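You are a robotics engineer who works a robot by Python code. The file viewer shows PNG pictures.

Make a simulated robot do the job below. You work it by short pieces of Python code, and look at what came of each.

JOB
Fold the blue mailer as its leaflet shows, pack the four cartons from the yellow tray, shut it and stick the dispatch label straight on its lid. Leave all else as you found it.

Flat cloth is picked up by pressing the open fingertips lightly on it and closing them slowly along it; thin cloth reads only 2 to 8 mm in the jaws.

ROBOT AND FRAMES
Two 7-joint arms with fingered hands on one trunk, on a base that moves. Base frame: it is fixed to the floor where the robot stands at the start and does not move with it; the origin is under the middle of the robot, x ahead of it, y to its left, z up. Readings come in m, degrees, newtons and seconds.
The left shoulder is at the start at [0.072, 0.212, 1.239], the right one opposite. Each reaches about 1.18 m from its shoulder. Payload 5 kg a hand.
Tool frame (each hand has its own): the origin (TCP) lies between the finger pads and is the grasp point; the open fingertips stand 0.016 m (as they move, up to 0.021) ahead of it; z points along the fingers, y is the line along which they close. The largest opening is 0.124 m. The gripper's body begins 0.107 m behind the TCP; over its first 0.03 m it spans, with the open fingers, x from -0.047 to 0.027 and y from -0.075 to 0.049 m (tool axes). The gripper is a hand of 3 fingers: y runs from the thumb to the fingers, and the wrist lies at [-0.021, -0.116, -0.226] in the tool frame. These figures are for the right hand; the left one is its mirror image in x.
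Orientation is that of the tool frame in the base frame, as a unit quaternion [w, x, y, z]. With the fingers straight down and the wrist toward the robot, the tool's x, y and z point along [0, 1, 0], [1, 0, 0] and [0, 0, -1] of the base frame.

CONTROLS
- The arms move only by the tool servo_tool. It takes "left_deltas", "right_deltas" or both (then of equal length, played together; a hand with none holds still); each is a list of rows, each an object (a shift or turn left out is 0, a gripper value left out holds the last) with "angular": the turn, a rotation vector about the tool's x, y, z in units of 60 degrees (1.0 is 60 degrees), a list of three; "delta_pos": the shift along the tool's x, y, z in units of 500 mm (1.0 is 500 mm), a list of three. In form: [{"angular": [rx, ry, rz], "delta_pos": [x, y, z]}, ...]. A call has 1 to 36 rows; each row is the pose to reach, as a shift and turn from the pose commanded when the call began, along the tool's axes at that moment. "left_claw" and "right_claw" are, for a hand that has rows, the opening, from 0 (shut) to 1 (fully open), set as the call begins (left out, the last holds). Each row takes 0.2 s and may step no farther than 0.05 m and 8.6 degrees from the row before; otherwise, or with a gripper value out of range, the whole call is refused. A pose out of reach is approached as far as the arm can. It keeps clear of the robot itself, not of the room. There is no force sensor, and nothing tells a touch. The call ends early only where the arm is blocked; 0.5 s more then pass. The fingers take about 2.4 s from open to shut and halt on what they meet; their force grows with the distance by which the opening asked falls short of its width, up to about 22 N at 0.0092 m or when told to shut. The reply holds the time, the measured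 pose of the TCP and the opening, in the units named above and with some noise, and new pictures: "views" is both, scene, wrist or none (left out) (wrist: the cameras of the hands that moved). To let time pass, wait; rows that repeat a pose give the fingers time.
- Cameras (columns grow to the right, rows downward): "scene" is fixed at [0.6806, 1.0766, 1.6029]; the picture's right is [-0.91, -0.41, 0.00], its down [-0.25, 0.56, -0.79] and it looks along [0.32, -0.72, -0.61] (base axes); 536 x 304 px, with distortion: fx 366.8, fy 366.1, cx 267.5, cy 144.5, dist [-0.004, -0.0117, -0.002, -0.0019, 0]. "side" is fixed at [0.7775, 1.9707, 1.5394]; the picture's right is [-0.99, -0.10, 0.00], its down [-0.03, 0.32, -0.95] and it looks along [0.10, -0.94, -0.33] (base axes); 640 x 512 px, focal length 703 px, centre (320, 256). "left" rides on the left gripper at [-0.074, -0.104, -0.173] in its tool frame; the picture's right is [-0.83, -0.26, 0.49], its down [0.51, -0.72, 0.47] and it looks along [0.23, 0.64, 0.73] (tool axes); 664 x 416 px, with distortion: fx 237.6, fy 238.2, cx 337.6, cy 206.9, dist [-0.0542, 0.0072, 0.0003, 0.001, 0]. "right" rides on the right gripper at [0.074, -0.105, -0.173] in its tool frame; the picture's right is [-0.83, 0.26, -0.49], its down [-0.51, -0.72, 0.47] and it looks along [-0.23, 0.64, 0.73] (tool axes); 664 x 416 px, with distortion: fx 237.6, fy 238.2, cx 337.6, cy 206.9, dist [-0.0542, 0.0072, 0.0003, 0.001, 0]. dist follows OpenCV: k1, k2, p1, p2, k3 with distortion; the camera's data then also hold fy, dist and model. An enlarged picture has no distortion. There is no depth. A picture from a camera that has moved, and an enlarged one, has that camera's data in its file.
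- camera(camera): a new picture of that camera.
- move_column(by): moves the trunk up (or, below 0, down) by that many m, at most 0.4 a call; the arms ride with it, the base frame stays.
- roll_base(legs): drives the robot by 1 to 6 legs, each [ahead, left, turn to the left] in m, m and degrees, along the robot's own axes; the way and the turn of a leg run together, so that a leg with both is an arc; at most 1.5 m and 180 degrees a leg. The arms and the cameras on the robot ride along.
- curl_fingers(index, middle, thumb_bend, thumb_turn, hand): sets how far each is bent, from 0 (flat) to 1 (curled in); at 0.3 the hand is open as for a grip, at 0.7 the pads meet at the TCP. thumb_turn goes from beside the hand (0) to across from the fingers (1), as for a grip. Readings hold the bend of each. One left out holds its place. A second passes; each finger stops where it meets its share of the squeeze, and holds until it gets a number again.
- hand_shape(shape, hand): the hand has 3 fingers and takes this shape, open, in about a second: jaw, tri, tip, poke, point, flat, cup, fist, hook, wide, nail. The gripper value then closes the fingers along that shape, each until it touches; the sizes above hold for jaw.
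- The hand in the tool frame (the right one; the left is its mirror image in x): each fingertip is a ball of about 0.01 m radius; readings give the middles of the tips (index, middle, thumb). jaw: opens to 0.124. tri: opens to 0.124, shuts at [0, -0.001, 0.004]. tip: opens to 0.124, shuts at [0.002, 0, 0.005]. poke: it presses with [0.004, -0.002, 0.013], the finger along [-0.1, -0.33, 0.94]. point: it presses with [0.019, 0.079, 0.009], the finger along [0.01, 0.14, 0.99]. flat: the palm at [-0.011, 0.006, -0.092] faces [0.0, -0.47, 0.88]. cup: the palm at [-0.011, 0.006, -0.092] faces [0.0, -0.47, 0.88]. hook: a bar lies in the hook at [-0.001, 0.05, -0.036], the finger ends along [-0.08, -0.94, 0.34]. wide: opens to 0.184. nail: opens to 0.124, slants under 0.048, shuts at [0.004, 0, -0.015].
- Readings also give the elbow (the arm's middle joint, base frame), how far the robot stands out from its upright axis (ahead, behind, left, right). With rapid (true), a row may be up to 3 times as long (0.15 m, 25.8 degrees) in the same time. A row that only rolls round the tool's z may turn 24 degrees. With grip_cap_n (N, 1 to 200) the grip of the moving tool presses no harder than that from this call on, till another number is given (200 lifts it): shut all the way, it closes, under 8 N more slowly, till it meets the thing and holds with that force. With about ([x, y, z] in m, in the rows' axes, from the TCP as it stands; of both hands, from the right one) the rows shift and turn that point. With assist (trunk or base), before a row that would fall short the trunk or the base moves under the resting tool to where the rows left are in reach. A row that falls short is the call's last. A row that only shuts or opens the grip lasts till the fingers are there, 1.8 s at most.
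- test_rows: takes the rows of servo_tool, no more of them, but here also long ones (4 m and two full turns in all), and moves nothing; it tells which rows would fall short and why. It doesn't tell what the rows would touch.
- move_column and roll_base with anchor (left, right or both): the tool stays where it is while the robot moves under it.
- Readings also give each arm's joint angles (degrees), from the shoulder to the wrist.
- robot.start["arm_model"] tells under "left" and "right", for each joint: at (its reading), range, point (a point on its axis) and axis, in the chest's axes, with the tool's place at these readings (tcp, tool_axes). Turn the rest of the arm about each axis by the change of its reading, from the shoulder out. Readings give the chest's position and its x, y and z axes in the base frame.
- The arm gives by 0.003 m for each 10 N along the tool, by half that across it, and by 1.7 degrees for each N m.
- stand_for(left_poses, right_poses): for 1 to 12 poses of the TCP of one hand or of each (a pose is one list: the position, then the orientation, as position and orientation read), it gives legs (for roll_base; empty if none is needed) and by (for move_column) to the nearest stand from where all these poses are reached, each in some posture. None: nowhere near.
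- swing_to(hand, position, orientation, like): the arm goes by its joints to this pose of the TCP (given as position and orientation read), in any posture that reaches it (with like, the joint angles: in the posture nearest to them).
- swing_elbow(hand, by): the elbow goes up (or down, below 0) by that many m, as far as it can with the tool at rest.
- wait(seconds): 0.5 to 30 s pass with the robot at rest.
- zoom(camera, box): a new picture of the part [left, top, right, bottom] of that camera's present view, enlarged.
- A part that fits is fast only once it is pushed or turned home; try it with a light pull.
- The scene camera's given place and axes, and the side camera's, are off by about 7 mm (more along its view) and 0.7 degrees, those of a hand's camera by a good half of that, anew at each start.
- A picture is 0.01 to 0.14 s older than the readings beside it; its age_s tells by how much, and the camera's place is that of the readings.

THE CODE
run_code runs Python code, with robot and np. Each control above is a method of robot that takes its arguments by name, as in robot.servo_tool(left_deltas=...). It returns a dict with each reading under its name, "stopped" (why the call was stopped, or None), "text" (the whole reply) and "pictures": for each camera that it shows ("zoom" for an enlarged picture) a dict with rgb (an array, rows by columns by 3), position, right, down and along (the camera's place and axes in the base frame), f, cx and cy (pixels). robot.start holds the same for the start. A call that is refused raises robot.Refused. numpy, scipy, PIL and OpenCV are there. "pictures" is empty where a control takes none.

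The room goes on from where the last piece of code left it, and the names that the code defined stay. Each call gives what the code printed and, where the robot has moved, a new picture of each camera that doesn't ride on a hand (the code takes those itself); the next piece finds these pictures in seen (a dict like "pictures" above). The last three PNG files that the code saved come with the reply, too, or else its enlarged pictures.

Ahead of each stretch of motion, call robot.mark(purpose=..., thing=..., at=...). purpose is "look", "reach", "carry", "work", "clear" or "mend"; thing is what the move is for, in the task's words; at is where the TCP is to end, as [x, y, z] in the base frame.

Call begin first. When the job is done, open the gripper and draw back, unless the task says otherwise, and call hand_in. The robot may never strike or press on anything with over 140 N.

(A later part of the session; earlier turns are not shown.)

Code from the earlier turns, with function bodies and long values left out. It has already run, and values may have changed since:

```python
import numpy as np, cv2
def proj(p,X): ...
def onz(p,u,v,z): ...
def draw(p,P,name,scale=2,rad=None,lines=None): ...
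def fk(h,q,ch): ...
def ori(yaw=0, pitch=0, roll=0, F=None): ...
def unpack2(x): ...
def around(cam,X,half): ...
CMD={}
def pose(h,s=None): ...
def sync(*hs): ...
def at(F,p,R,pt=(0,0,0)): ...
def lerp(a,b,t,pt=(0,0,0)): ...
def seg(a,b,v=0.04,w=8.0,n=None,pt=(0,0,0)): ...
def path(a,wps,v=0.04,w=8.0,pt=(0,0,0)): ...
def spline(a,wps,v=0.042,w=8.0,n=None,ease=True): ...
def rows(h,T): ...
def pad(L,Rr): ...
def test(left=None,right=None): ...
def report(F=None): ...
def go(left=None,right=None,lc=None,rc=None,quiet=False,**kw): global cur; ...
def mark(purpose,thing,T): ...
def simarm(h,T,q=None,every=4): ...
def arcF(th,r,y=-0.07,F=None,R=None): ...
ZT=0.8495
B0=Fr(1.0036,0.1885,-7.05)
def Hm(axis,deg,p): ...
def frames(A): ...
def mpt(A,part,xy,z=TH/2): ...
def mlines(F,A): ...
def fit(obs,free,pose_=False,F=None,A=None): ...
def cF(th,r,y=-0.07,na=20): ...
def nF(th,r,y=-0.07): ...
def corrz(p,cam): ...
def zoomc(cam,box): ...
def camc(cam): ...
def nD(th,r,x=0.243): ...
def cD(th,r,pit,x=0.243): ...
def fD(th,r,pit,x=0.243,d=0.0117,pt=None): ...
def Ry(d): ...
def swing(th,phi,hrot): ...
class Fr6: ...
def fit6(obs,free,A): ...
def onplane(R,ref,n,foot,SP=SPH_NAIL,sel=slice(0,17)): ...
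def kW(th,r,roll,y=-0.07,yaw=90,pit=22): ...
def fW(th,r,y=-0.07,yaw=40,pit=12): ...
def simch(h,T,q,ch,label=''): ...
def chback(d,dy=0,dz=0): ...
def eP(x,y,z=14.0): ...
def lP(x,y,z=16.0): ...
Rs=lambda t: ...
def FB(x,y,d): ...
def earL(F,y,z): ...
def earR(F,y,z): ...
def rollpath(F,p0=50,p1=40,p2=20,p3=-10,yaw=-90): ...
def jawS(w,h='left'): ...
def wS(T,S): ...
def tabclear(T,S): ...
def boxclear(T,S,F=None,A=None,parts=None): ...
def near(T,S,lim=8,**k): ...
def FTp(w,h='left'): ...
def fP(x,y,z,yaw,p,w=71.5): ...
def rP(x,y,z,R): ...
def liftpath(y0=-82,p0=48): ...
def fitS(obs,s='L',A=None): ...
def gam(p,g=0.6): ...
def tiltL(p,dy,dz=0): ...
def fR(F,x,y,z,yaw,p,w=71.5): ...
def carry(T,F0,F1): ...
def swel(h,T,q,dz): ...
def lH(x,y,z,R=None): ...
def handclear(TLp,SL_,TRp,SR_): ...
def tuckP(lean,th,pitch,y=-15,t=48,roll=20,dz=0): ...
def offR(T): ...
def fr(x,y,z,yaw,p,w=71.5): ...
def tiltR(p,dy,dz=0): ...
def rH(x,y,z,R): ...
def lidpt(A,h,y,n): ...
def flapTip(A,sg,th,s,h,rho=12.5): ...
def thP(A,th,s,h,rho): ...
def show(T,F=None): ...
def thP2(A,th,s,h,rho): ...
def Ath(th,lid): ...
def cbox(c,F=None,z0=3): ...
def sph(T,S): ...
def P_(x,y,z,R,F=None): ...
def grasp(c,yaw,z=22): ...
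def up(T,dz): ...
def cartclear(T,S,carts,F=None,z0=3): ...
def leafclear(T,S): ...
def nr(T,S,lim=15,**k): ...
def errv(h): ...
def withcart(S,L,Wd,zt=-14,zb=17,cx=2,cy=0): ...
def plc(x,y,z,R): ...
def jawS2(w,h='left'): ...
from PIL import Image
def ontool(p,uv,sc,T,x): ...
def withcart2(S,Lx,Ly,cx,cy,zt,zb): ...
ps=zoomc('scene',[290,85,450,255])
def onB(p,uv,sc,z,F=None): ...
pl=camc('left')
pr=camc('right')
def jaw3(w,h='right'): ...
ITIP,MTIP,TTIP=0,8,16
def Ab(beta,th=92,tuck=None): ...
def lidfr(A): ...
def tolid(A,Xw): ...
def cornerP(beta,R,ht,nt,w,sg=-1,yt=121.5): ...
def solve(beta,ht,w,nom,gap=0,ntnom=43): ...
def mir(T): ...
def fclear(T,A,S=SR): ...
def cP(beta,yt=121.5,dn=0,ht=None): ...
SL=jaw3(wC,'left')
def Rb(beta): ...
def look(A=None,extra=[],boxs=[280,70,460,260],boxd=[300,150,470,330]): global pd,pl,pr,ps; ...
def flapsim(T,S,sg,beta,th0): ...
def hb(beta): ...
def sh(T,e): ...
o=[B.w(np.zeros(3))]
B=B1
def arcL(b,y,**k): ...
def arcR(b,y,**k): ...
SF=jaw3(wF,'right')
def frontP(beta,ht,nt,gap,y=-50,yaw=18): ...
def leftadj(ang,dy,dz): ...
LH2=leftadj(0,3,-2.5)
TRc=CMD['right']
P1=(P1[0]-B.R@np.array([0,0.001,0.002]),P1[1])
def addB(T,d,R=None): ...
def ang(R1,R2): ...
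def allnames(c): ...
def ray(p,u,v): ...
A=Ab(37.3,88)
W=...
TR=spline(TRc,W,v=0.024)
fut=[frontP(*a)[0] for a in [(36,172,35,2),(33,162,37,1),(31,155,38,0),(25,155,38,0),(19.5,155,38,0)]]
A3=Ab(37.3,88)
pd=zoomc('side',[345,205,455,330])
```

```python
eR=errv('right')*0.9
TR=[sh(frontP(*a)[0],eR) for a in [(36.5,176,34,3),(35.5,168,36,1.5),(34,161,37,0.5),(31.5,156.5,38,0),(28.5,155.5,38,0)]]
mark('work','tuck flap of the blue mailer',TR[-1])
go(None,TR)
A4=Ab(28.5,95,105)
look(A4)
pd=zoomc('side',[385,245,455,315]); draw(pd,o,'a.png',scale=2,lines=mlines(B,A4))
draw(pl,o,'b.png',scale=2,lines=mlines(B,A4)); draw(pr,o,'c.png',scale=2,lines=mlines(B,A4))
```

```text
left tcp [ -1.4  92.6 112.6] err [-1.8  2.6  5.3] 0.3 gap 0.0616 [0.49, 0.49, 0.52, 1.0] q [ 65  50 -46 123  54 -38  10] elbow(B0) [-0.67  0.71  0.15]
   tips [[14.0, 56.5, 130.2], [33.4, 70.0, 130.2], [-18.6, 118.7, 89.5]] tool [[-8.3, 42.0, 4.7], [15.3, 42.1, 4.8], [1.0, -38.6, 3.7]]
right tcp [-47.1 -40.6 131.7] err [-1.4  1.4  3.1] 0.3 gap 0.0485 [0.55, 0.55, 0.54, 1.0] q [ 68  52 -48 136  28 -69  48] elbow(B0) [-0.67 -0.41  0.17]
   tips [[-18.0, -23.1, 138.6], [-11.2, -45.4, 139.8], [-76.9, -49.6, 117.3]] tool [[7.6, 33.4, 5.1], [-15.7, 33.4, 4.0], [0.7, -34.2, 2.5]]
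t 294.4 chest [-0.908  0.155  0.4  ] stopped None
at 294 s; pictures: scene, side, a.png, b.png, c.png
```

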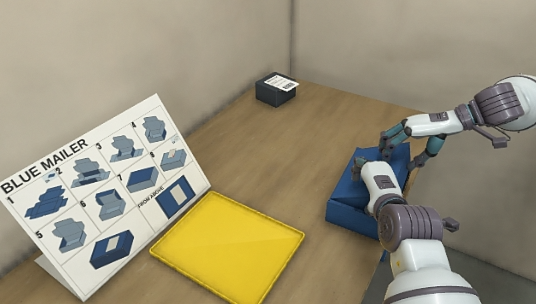

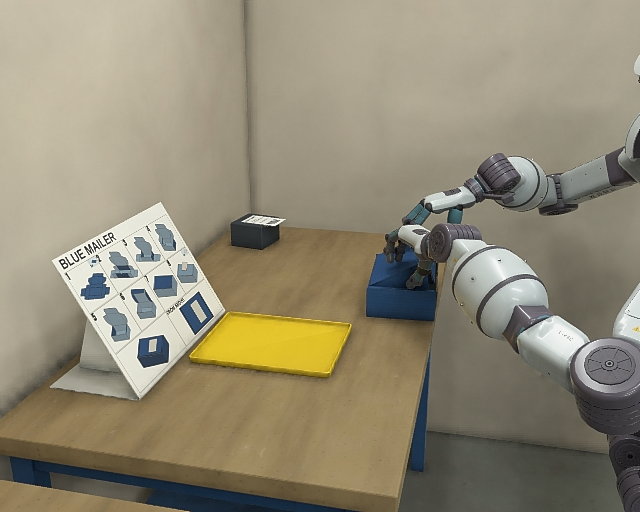

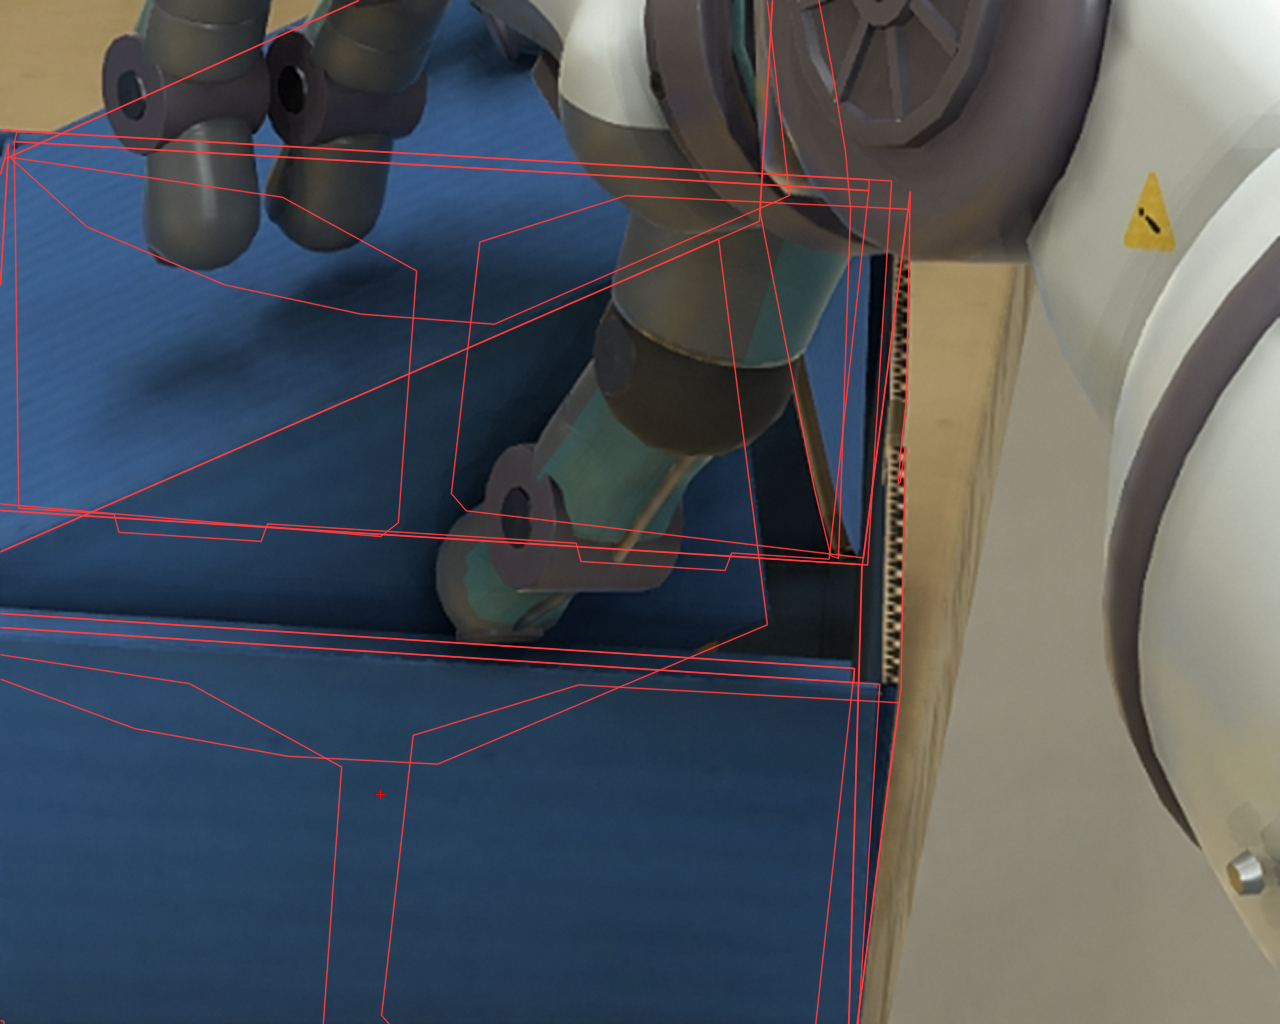

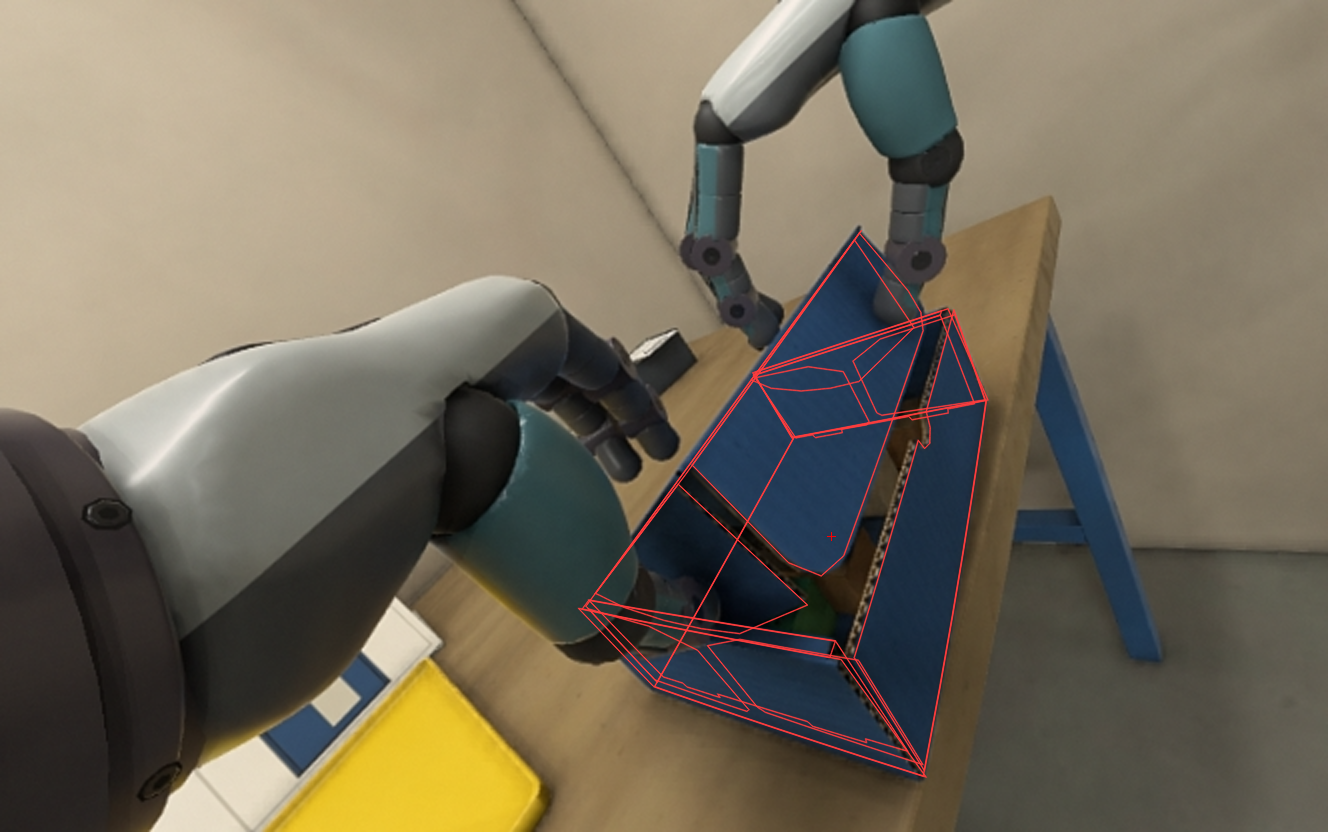

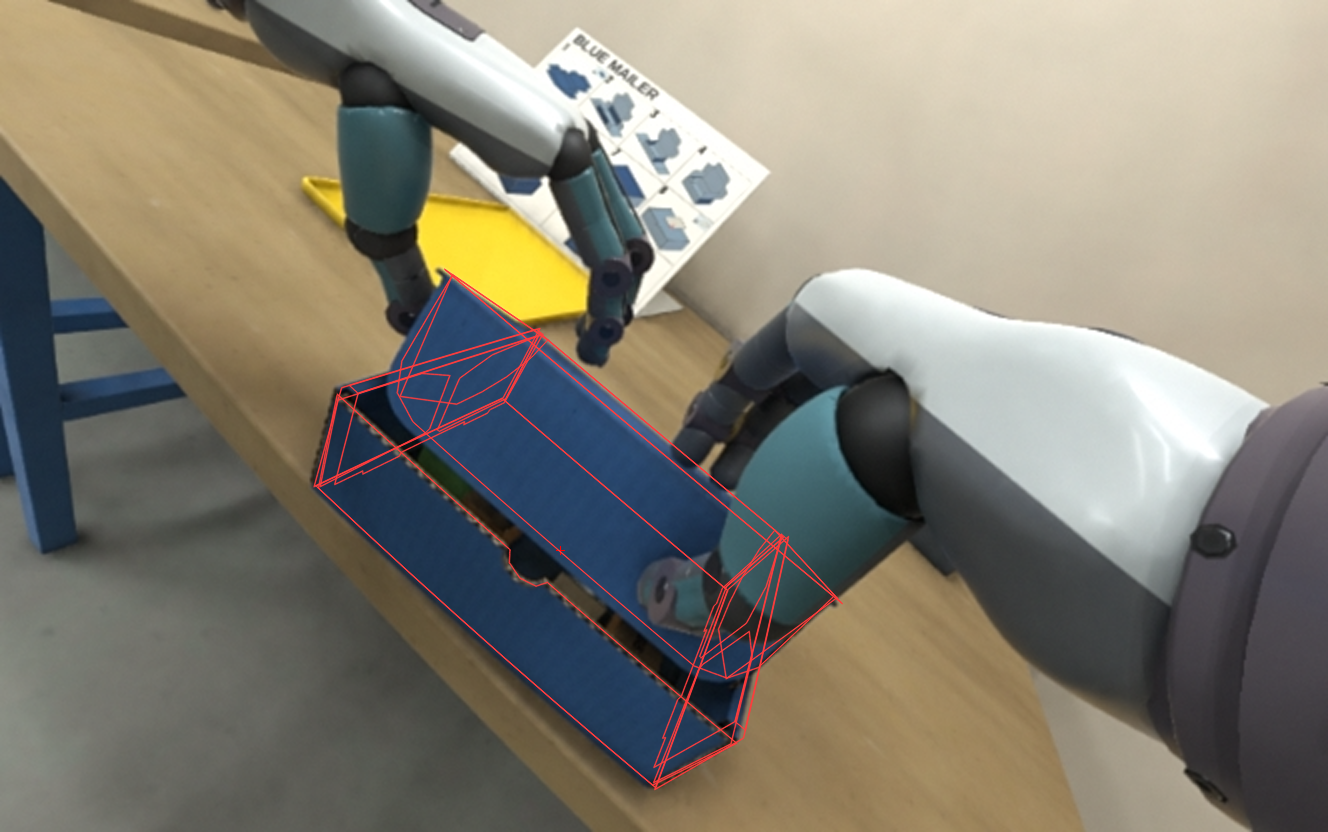

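```python
eR=np.array(B.R@np.array([-1.5,1.4,2.3]))/1000
IXF=SF[ITIP,:3]
def fingP(beta,pitch,hf=114,y=-22.5,gap=0,yaw=18): return at(B,lidpt(Ab(beta),hf,y,-10-gap),ori(yaw,pitch,0),IXF)
seq=[(b,frontP(b,155,38,0)[0]) for b in (25,22,19.5)]+[(b,fingP(b,p_)) for b,p_ in [(17,22),(13.5,15),(9.5,10),(5.5,7),(2,6),(0.3,6)]]
for b,T in seq: print(b,np.round(B.l(T[0])*1000),nr(T,SF,9,A=Ab(b,88,106 if b>19 else 94)))
TR=[sh(T,eR) for b,T in seq]
TLc=CMD['left']
TL=[TLc,TLc,addB(TLc,(0,4,6)),addB(TLc,(0,14,18)),addB(TLc,(2,26,30)),addB(TLc,(3,34,38)),addB(TLc,(3,38,41))]
simarm('right',TR,every=2)
mark('work','lid of the blue mailer',TR[-1])
go(TL,TR)
A5=Ab(0.5,88,88)
look(A5)
pd=zoomc('side',[350,230,455,330]); draw(pd,o,'a.png',scale=2)
draw(pl,o,'b.png',scale=2); draw(pr,o,'c.png',scale=2)
```

```text
25 [-50. -41. 122.] {'lid': (-1.2, 0), 'tuck': (-0.1, 16)}
22 [-52. -41. 115.] {'lid': (-1.2, 0), 'tuck': (-0.1, 16)}
19.5 [-54. -41. 109.] {'F': (4.3, 16), 'lid': (-1.2, 0), 'tuck': (-0.1, 16)}
17 [-57. -41. 108.] {'F': (6.9, 16), 'lid': (-1.2, 0), 'tuck': (-0.9, 16)}
13.5 [-60. -42. 106.] {'lid': (-1.2, 0), 'tuck': (4.9, 16)}
9.5 [-63. -42. 101.] {'lid': (-1.2, 0), 'tuck': (8.2, 16)}
5.5 [-65. -42.  95.] {'F': (7.3, 16), 'lid': (-1.2, 0)}
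2 [-66. -42.  89.] {'F': (4.7, 16), 'lid': (-1.2, 0)}
0.3 [-66. -42.  86.] {'F': (3.7, 16), 'lid': (-1.2, 0)}
0 [ 65.  53. -48. 136.  22. -65.  50.] 0.0 elbow [-0.69 -0.42  0.16] fore [-0.57 -0.19  0.23]
2 [ 60.  54. -48. 137.  14. -59.  52.] 0.0 elbow [-0.71 -0.43  0.15] fore [-0.59 -0.2   0.21]
4 [ 69.  51. -50. 135.  31. -72.  47.] 0.0 elbow [-0.67 -0.42  0.17] fore [-0.56 -0.19  0.24]
6 [ 72.  49. -52. 132.  38. -78.  45.] 0.0 elbow [-0.65 -0.4   0.17] fore [-0.54 -0.18  0.25]
8 [ 72.  49. -52. 132.  38. -78.  45.] 0.0 elbow [-0.65 -0.4   0.17] fore [-0.53 -0.17  0.25]
left tcp [  1.3 129.4 148.2] err [-2.1  1.4 -0.1] 0.3 gap 0.0669 [0.49, 0.49, 0.48, 1.0] q [ 67  56 -45 124  62 -37   7] elbow(B0) [-0.68  0.75  0.18]
   tips [[17.3, 93.1, 166.6], [36.2, 105.7, 166.4], [-19.6, 160.5, 122.1]] tool [[-7.8, 42.8, 4.4], [14.9, 43.2, 4.9], [0.7, -45.5, 2.9]]
right tcp [-63.8 -42.3  85.1] err [0.7 0.8 1.7] 0.5 gap 0.0476 [0.54, 0.55, 0.55, 1.0] q [ 72  49 -52 132  38 -78  45] elbow(B0) [-0.64 -0.4   0.17]
   tips [[-34.1, -23.6, 84.0], [-26.8, -47.1, 85.4], [-95.2, -52.7, 76.8]] tool [[8.5, 33.8, 4.9], [-16.1, 33.5, 3.5], [-0.1, -33.8, 4.5]]
t 296.9 chest [-0.908  0.155  0.4  ] stopped None
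at 297 s; pictures: scene, side, a.png, b.png, c.png
```

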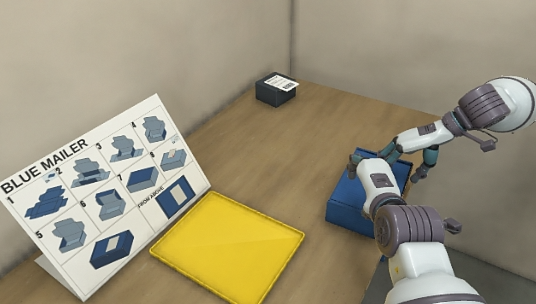

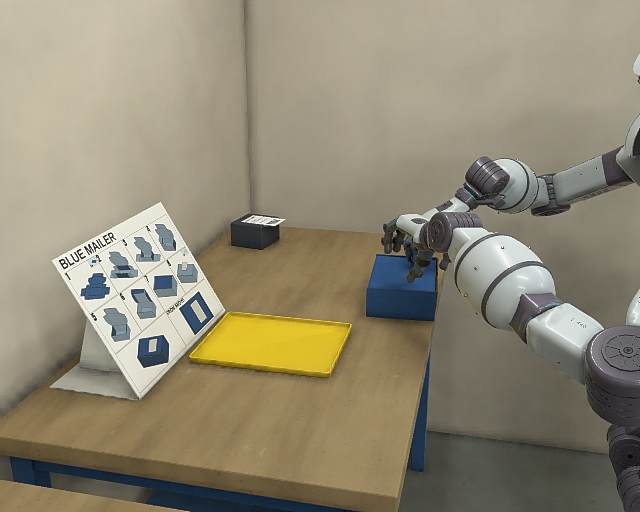

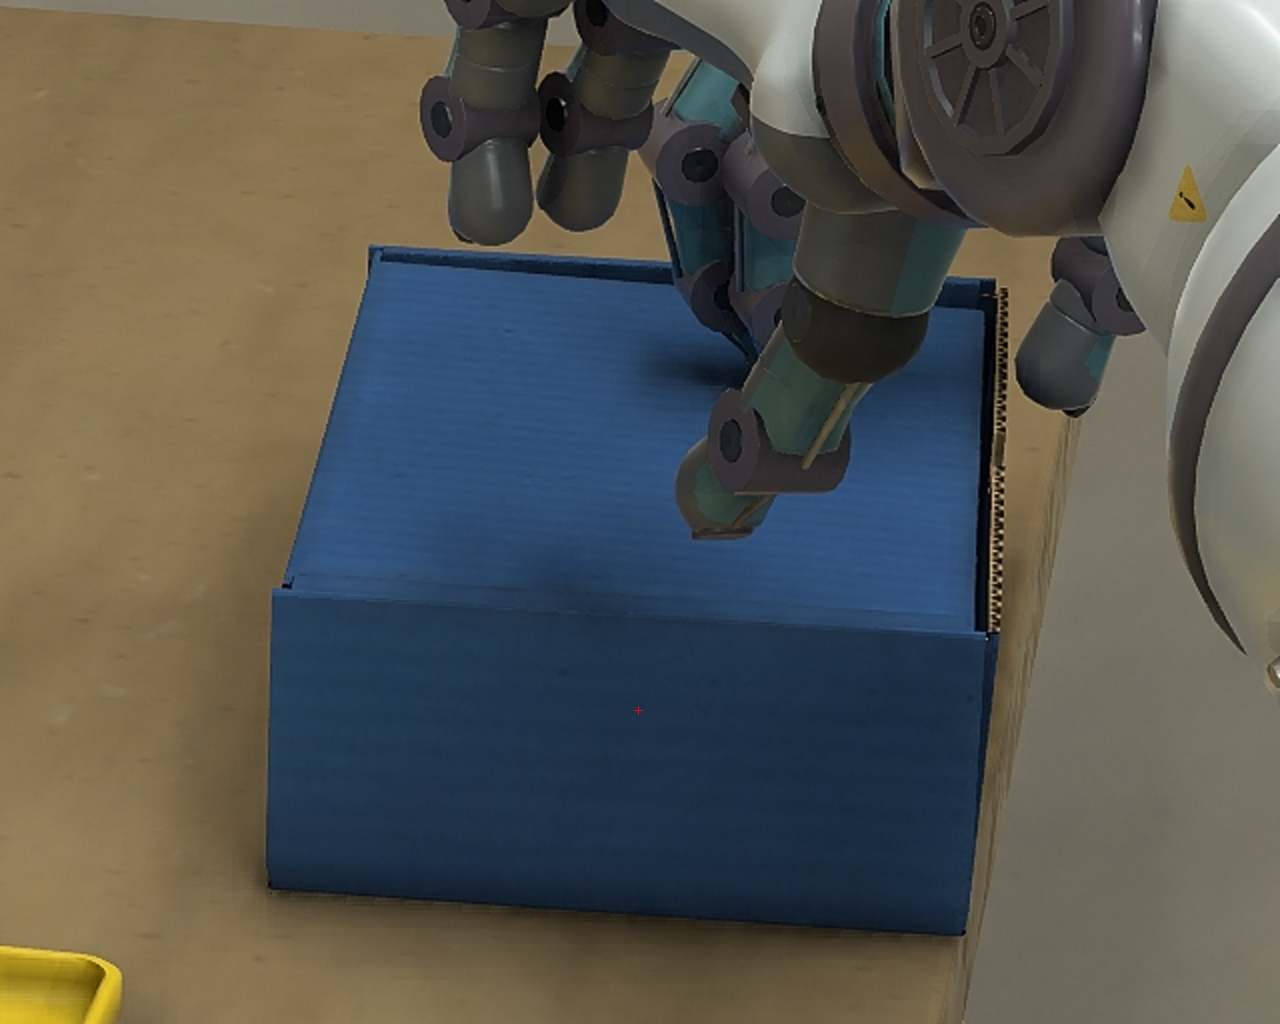

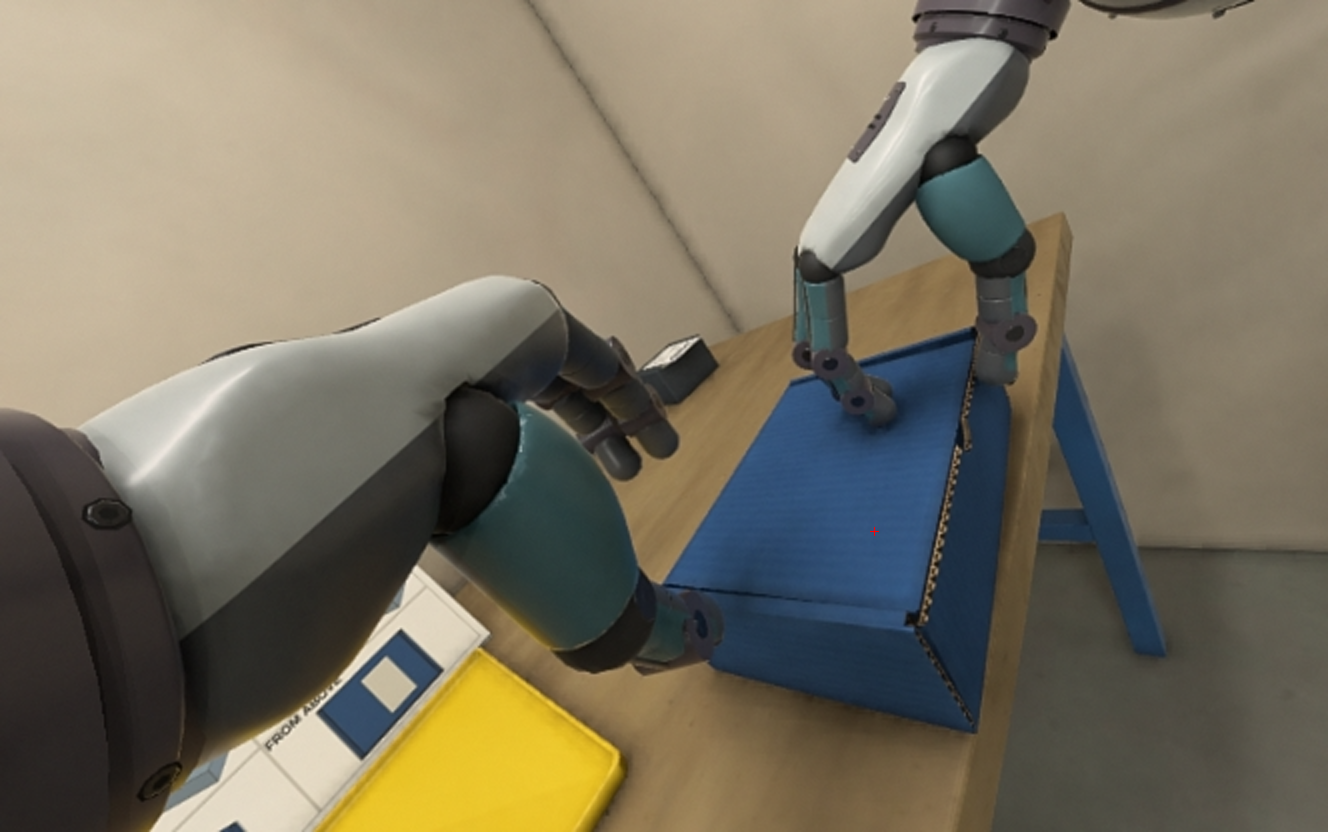

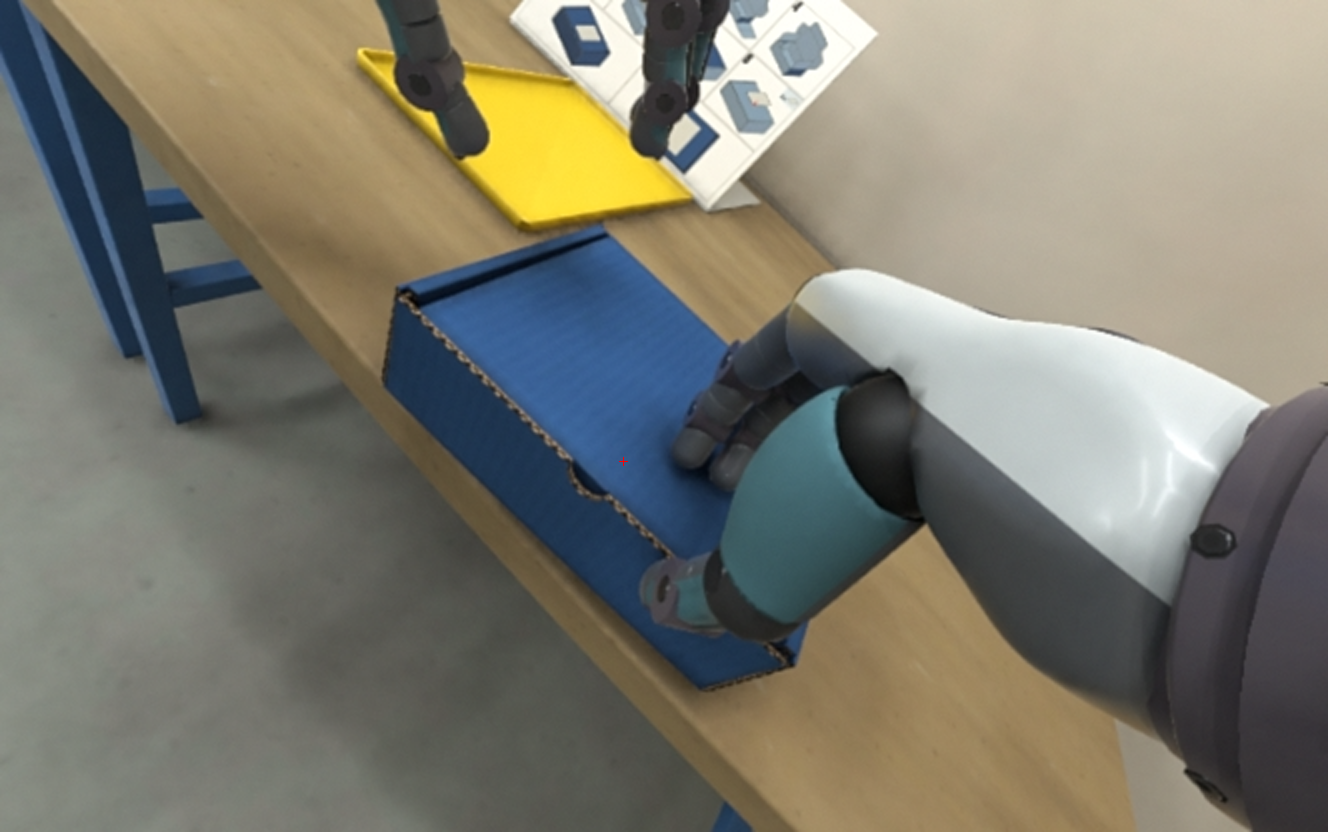

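```python
T0=CMD['right']
mark('work','lid of the blue mailer',addB(T0,(0,0,-2)))
go(None,[addB(T0,(0,0,-2))]*10,quiet=True)
print(report(B))
pd0=zoomc('side',[350,230,455,330])
Tup=addB(T0,(0,-3,30))
mark('clear','lid of the blue mailer',Tup)
go(None,[addB(T0,(0,0,1)),addB(T0,(0,0,7)),addB(T0,(0,-1,18)),Tup])
pd=zoomc('side',[350,230,455,330]); pl=camc('left'); pr=camc('right')
Image.fromarray(np.hstack([pd0['rgb'],pd['rgb']])).save('a.png')
draw(pl,o,'b.png',scale=2); draw(pr,o,'c.png',scale=2)
```

```text
left tcp [  1.7 129.2 147.9] err [-1.8  1.1 -0.4] 0.3 gap 0.0669 [0.49, 0.49, 0.48, 1.0] q [ 67  55 -45 124  62 -37   7] elbow(B0) [-0.68  0.75  0.18]
   tips [[17.6, 92.9, 166.3], [36.5, 105.4, 166.1], [-19.3, 160.2, 121.8]] tool [[-7.8, 42.8, 4.4], [14.9, 43.2, 4.9], [0.7, -45.5, 2.9]]
right tcp [-63.4 -42.3  85.4] err [1.1 0.8 4. ] 1.0 gap 0.0452 [0.55, 0.55, 0.55, 1.0] q [ 72  49 -52 132  37 -78  45] elbow(B0) [-0.64 -0.41  0.16]
   tips [[-34.8, -24.7, 84.1], [-26.9, -47.2, 84.0], [-94.8, -52.7, 76.9]] tool [[7.8, 32.3, 5.2], [-16.1, 32.8, 5.4], [-0.1, -33.8, 4.5]]
t 299.0 chest [-0.908  0.155  0.401] stopped None
None
left tcp [  2.9 129.8 148.8] err [-0.5  1.8  0.5] 0.3 gap 0.0669 [0.49, 0.49, 0.48, 1.0] q [ 67  55 -45 124  62 -37   7] elbow(B0) [-0.68  0.75  0.18]
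   tips [[18.9, 93.5, 167.2], [37.8, 106.1, 167.0], [-18.0, 160.9, 122.7]] tool [[-7.8, 42.8, 4.4], [14.9, 43.2, 4.9], [0.7, -45.5, 2.9]]
right tcp [-65.  -44.3 113.9] err [-0.4  1.8  0.5] 0.2 gap 0.0472 [0.55, 0.55, 0.55, 1.0] q [ 74  49 -50 133  41 -80  45] elbow(B0) [-0.63 -0.41  0.18]
   tips [[-35.5, -25.6, 112.4], [-28.5, -49.2, 112.0], [-96.5, -54.7, 105.9]] tool [[8.5, 33.5, 5.0], [-16.1, 32.8, 5.4], [-0.1, -33.8, 4.5]]
t 300.2 chest [-0.908  0.155  0.399] stopped None
at 300 s; pictures: scene, side, a.png, b.png, c.png
```

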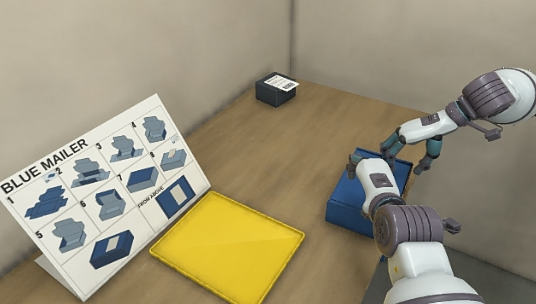

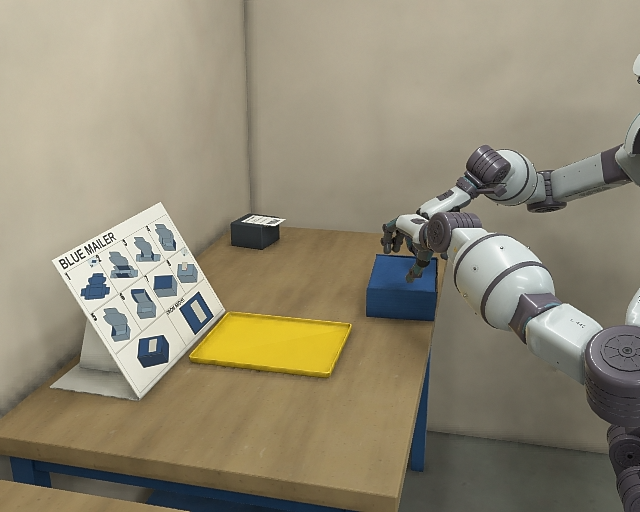

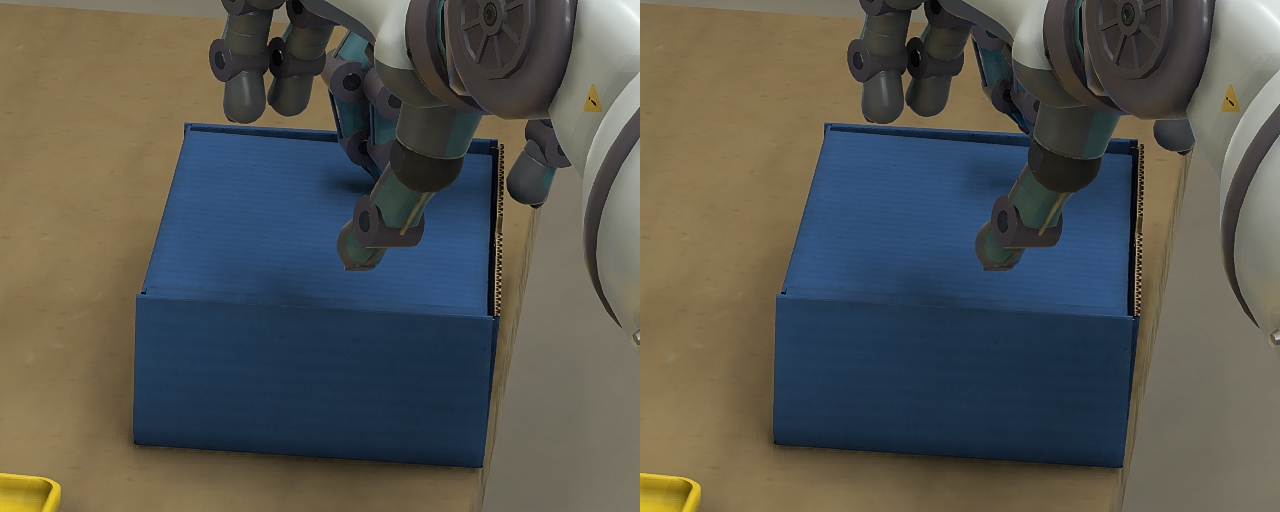

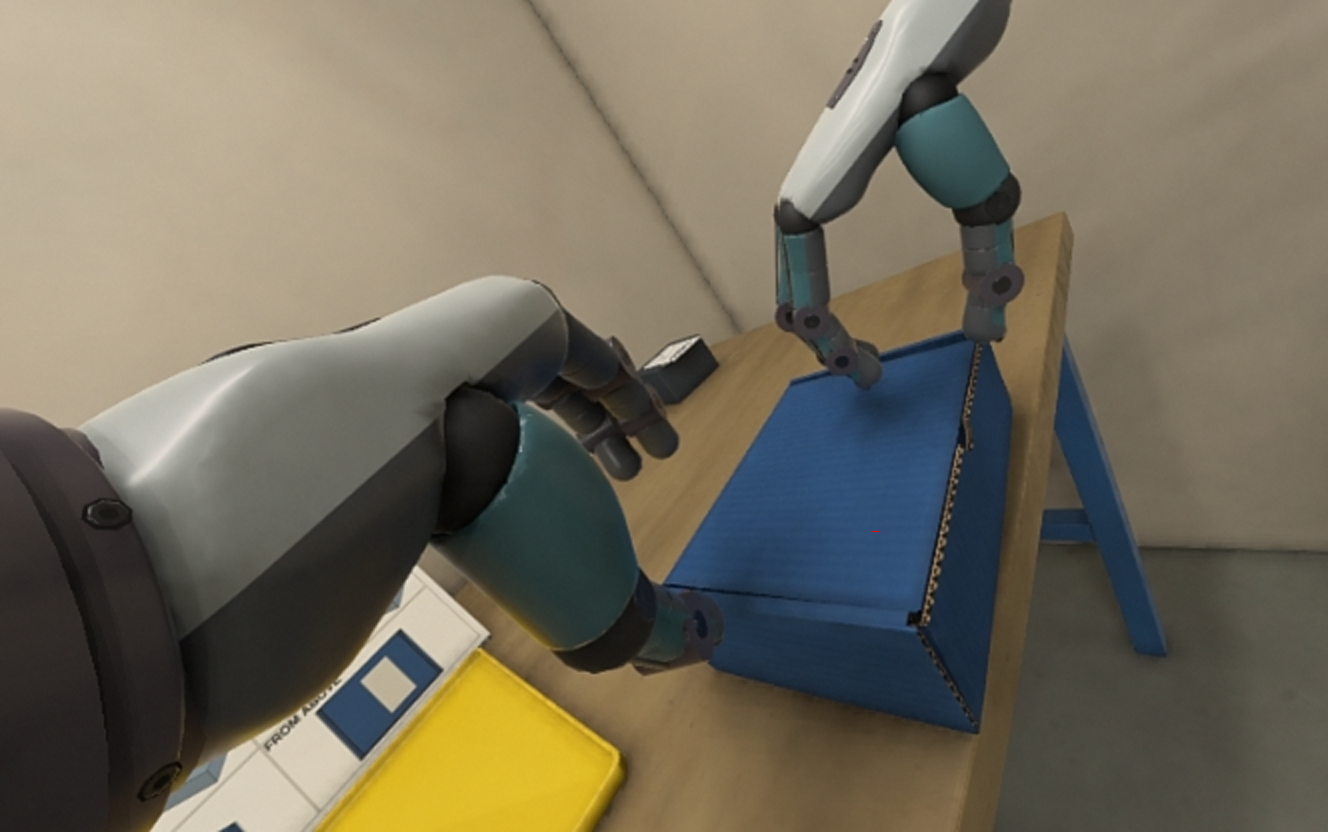

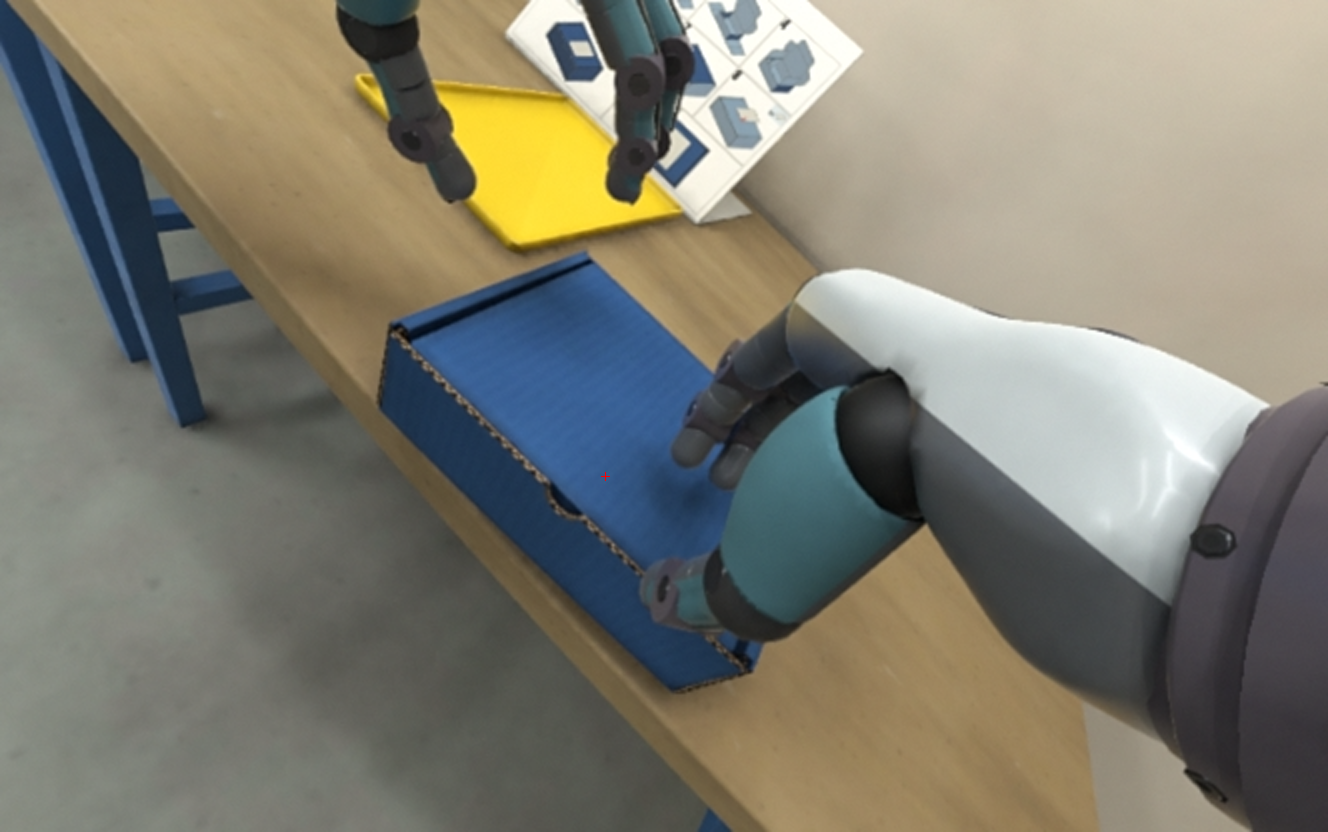

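```python
z1=zoomc('scene',[245,62,315,112]); z2=zoomc('side',[222,200,298,260]); z3=zoomc('scene',[140,150,215,230])
Image.fromarray(cv2.resize(z1['rgb'],None,fx=2,fy=2,interpolation=cv2.INTER_CUBIC)).save('a.png')
Image.fromarray(cv2.resize(z2['rgb'],None,fx=2,fy=2,interpolation=cv2.INTER_CUBIC)).save('b.png')
Image.fromarray(cv2.resize(z3['rgb'],None,fx=2,fy=2,interpolation=cv2.INTER_CUBIC)).save('c.png')
```

```text
at 300 s; pictures: a.png, b.png, c.png
```

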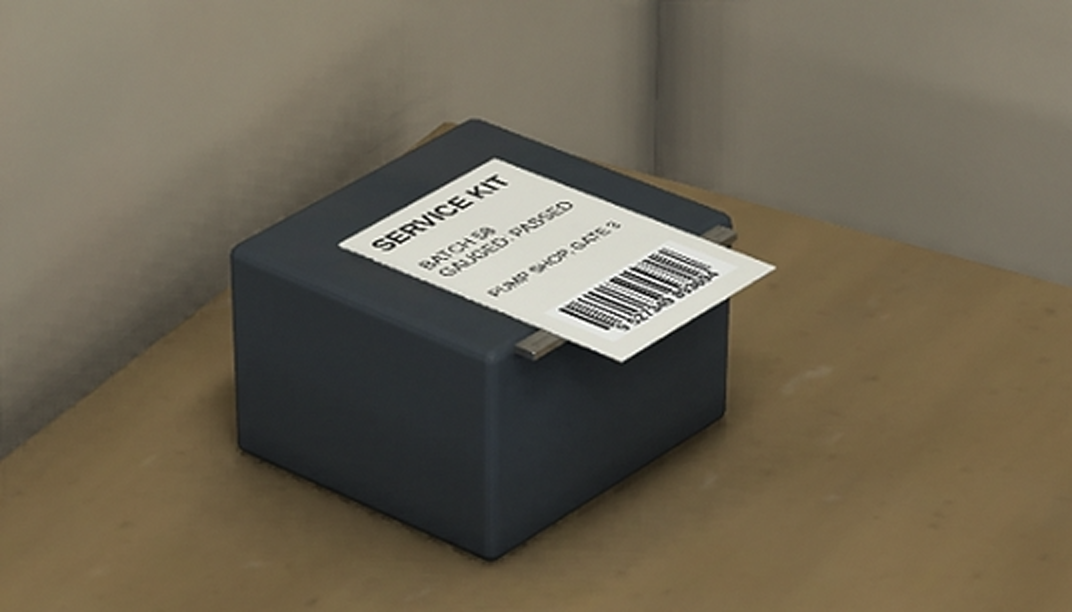

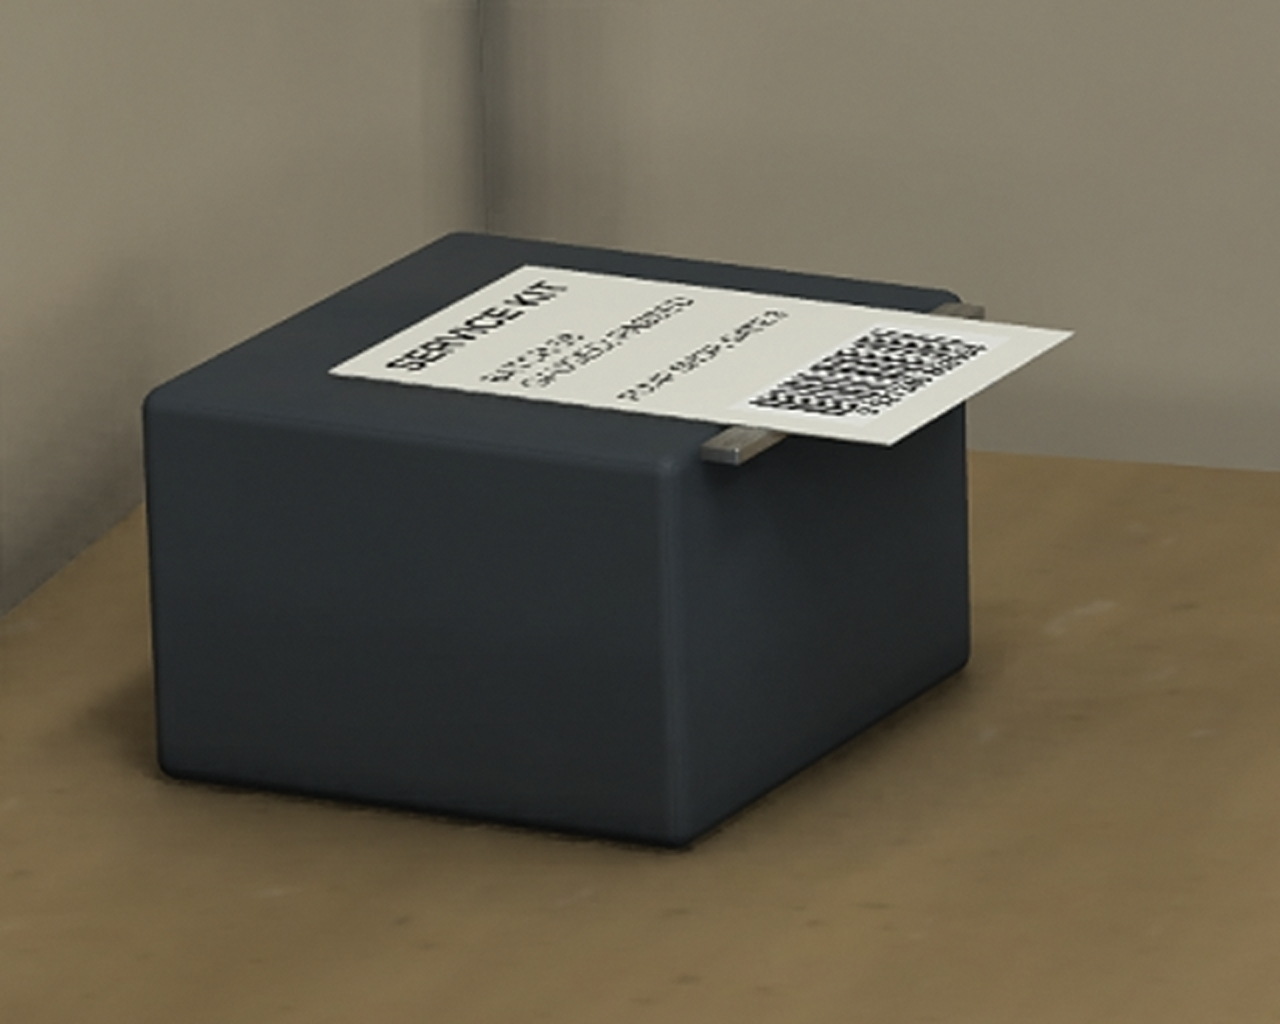

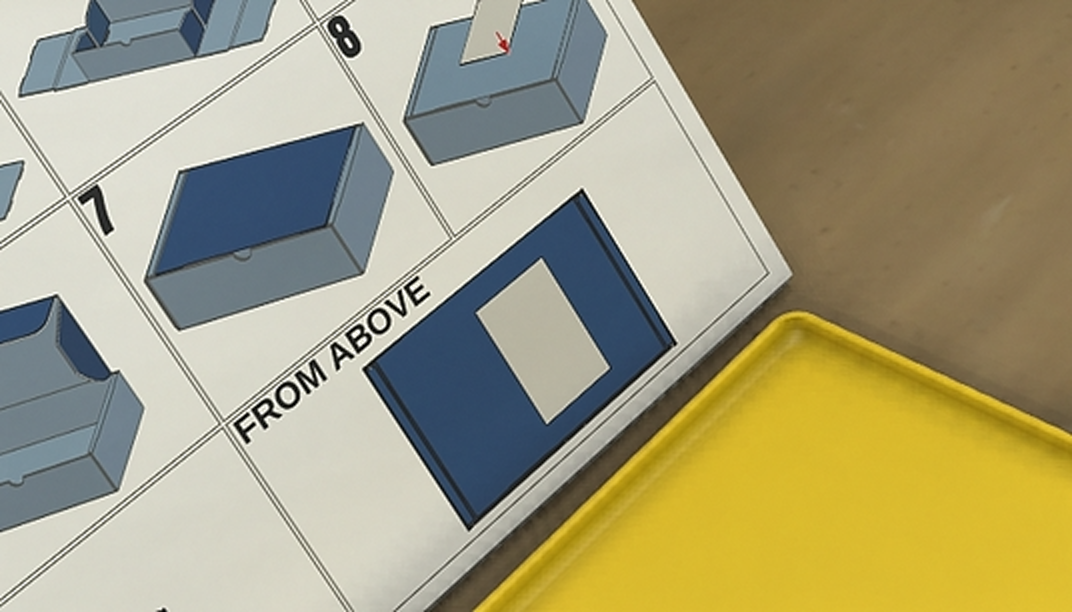

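```python
src=np.float32([(363,368),(583,190),(677,344),(470,530)]); dst=np.float32([(-122,81),(122,81),(122,-81),(-122,-81)])
Hm=cv2.getPerspectiveTransform(src,dst)
print(cv2.perspectiveTransform(np.float32([[(475,312),(543,257),(611,369),(547,425)]]),Hm))
big=cv2.resize(z3['rgb'],None,fx=2,fy=2,interpolation=cv2.INTER_CUBIC)
Hm2=cv2.getPerspectiveTransform(src,np.float32([(100,100),(100+976,100),(100+976,100+648),(100,100+648)]))
Image.fromarray(cv2.warpPerspective(big,Hm2,(1176,848))).save('a.png')
def tri2(obs):
    Am=np.zeros((3,3)); bm=np.zeros(3); R_=[]
    for p_,uv,sc in obs:
        o_,d_=ray(p_,(uv[0]+0.5)/sc-0.5,(uv[1]+0.5)/sc-0.5); M_=np.eye(3)-np.outer(d_,d_); Am+=M_; bm+=M_@o_; R_.append((o_,M_))
    X=np.linalg.solve(Am,bm); return X,[round(float(np.linalg.norm(M_@(X-o_)))*1000,1) for o_,M_ in R_]
for nm,u1,u2 in [('BL',(338,244),(328,373)),('BR',(495,158),(526,265)),('FR',(777,268),(1076,331)),('FL',(621,362),(888,445)),('bar L front top',(531,354),(738,452)),('disp FL bottom',(492,560),(682,850)),('disp FR bottom',(725,415),(970,662)),('disp BL bottom',(240,449),(162,775))]:
    X,r_=tri2([(z1,u1,2),(z2,u2,2)]); print(nm,np.round(B0.l(X)*1000,1),r_,onB(z1,u1,2,76 if 'disp' not in nm else 0,B0),onB(z2,u2,2,76 if 'disp' not in nm else 0,B0))
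```

```text
[[[-18.687807  58.14828 ]
  [ 58.062042  57.56272 ]
  [ 56.7151   -57.704025]
  [-18.75494  -57.25574 ]]]
BL [ 257.3 -223.5   73.6] [0.3, 0.3] [ 255.3 -220.    76. ] [ 254.2 -215.3   76. ]
BR [ 243.8 -297.6   74.2] [0.1, 0.1] [ 242.2 -294.7   76. ] [ 241.6 -291.3   76. ]
FR [ 130.7 -276.2   75.2] [0.1, 0.1] [ 129.9 -274.7   76. ] [ 130.1 -273.6   76. ]
FL [ 144.9 -202.8   74. ] [0.0, 0.0] [ 143.2 -199.6   76. ] [ 143.  -196.4   76. ]
bar L front top [ 170.2 -193.2   73.9] [0.3, 0.3] [ 168.8 -190.3   76. ] [ 167.6 -186.    76. ]
disp FL bottom [ 181.6 -190.1   -0.7] [0.5, 0.5] [ 181.6 -189.5    0. ] [ 180.3 -187.4    0. ]
disp FR bottom [ 160.2 -303.4    0.7] [0.1, 0.1] [ 160.8 -304.5    0. ] [ 160.6 -305.1    0. ]
disp BL bottom [ 286.2 -207.1   -0.5] [0.2, 0.2] [ 285.9 -206.6    0. ] [ 285.4 -205.5    0. ]
at 300 s; pictures: a.png
```

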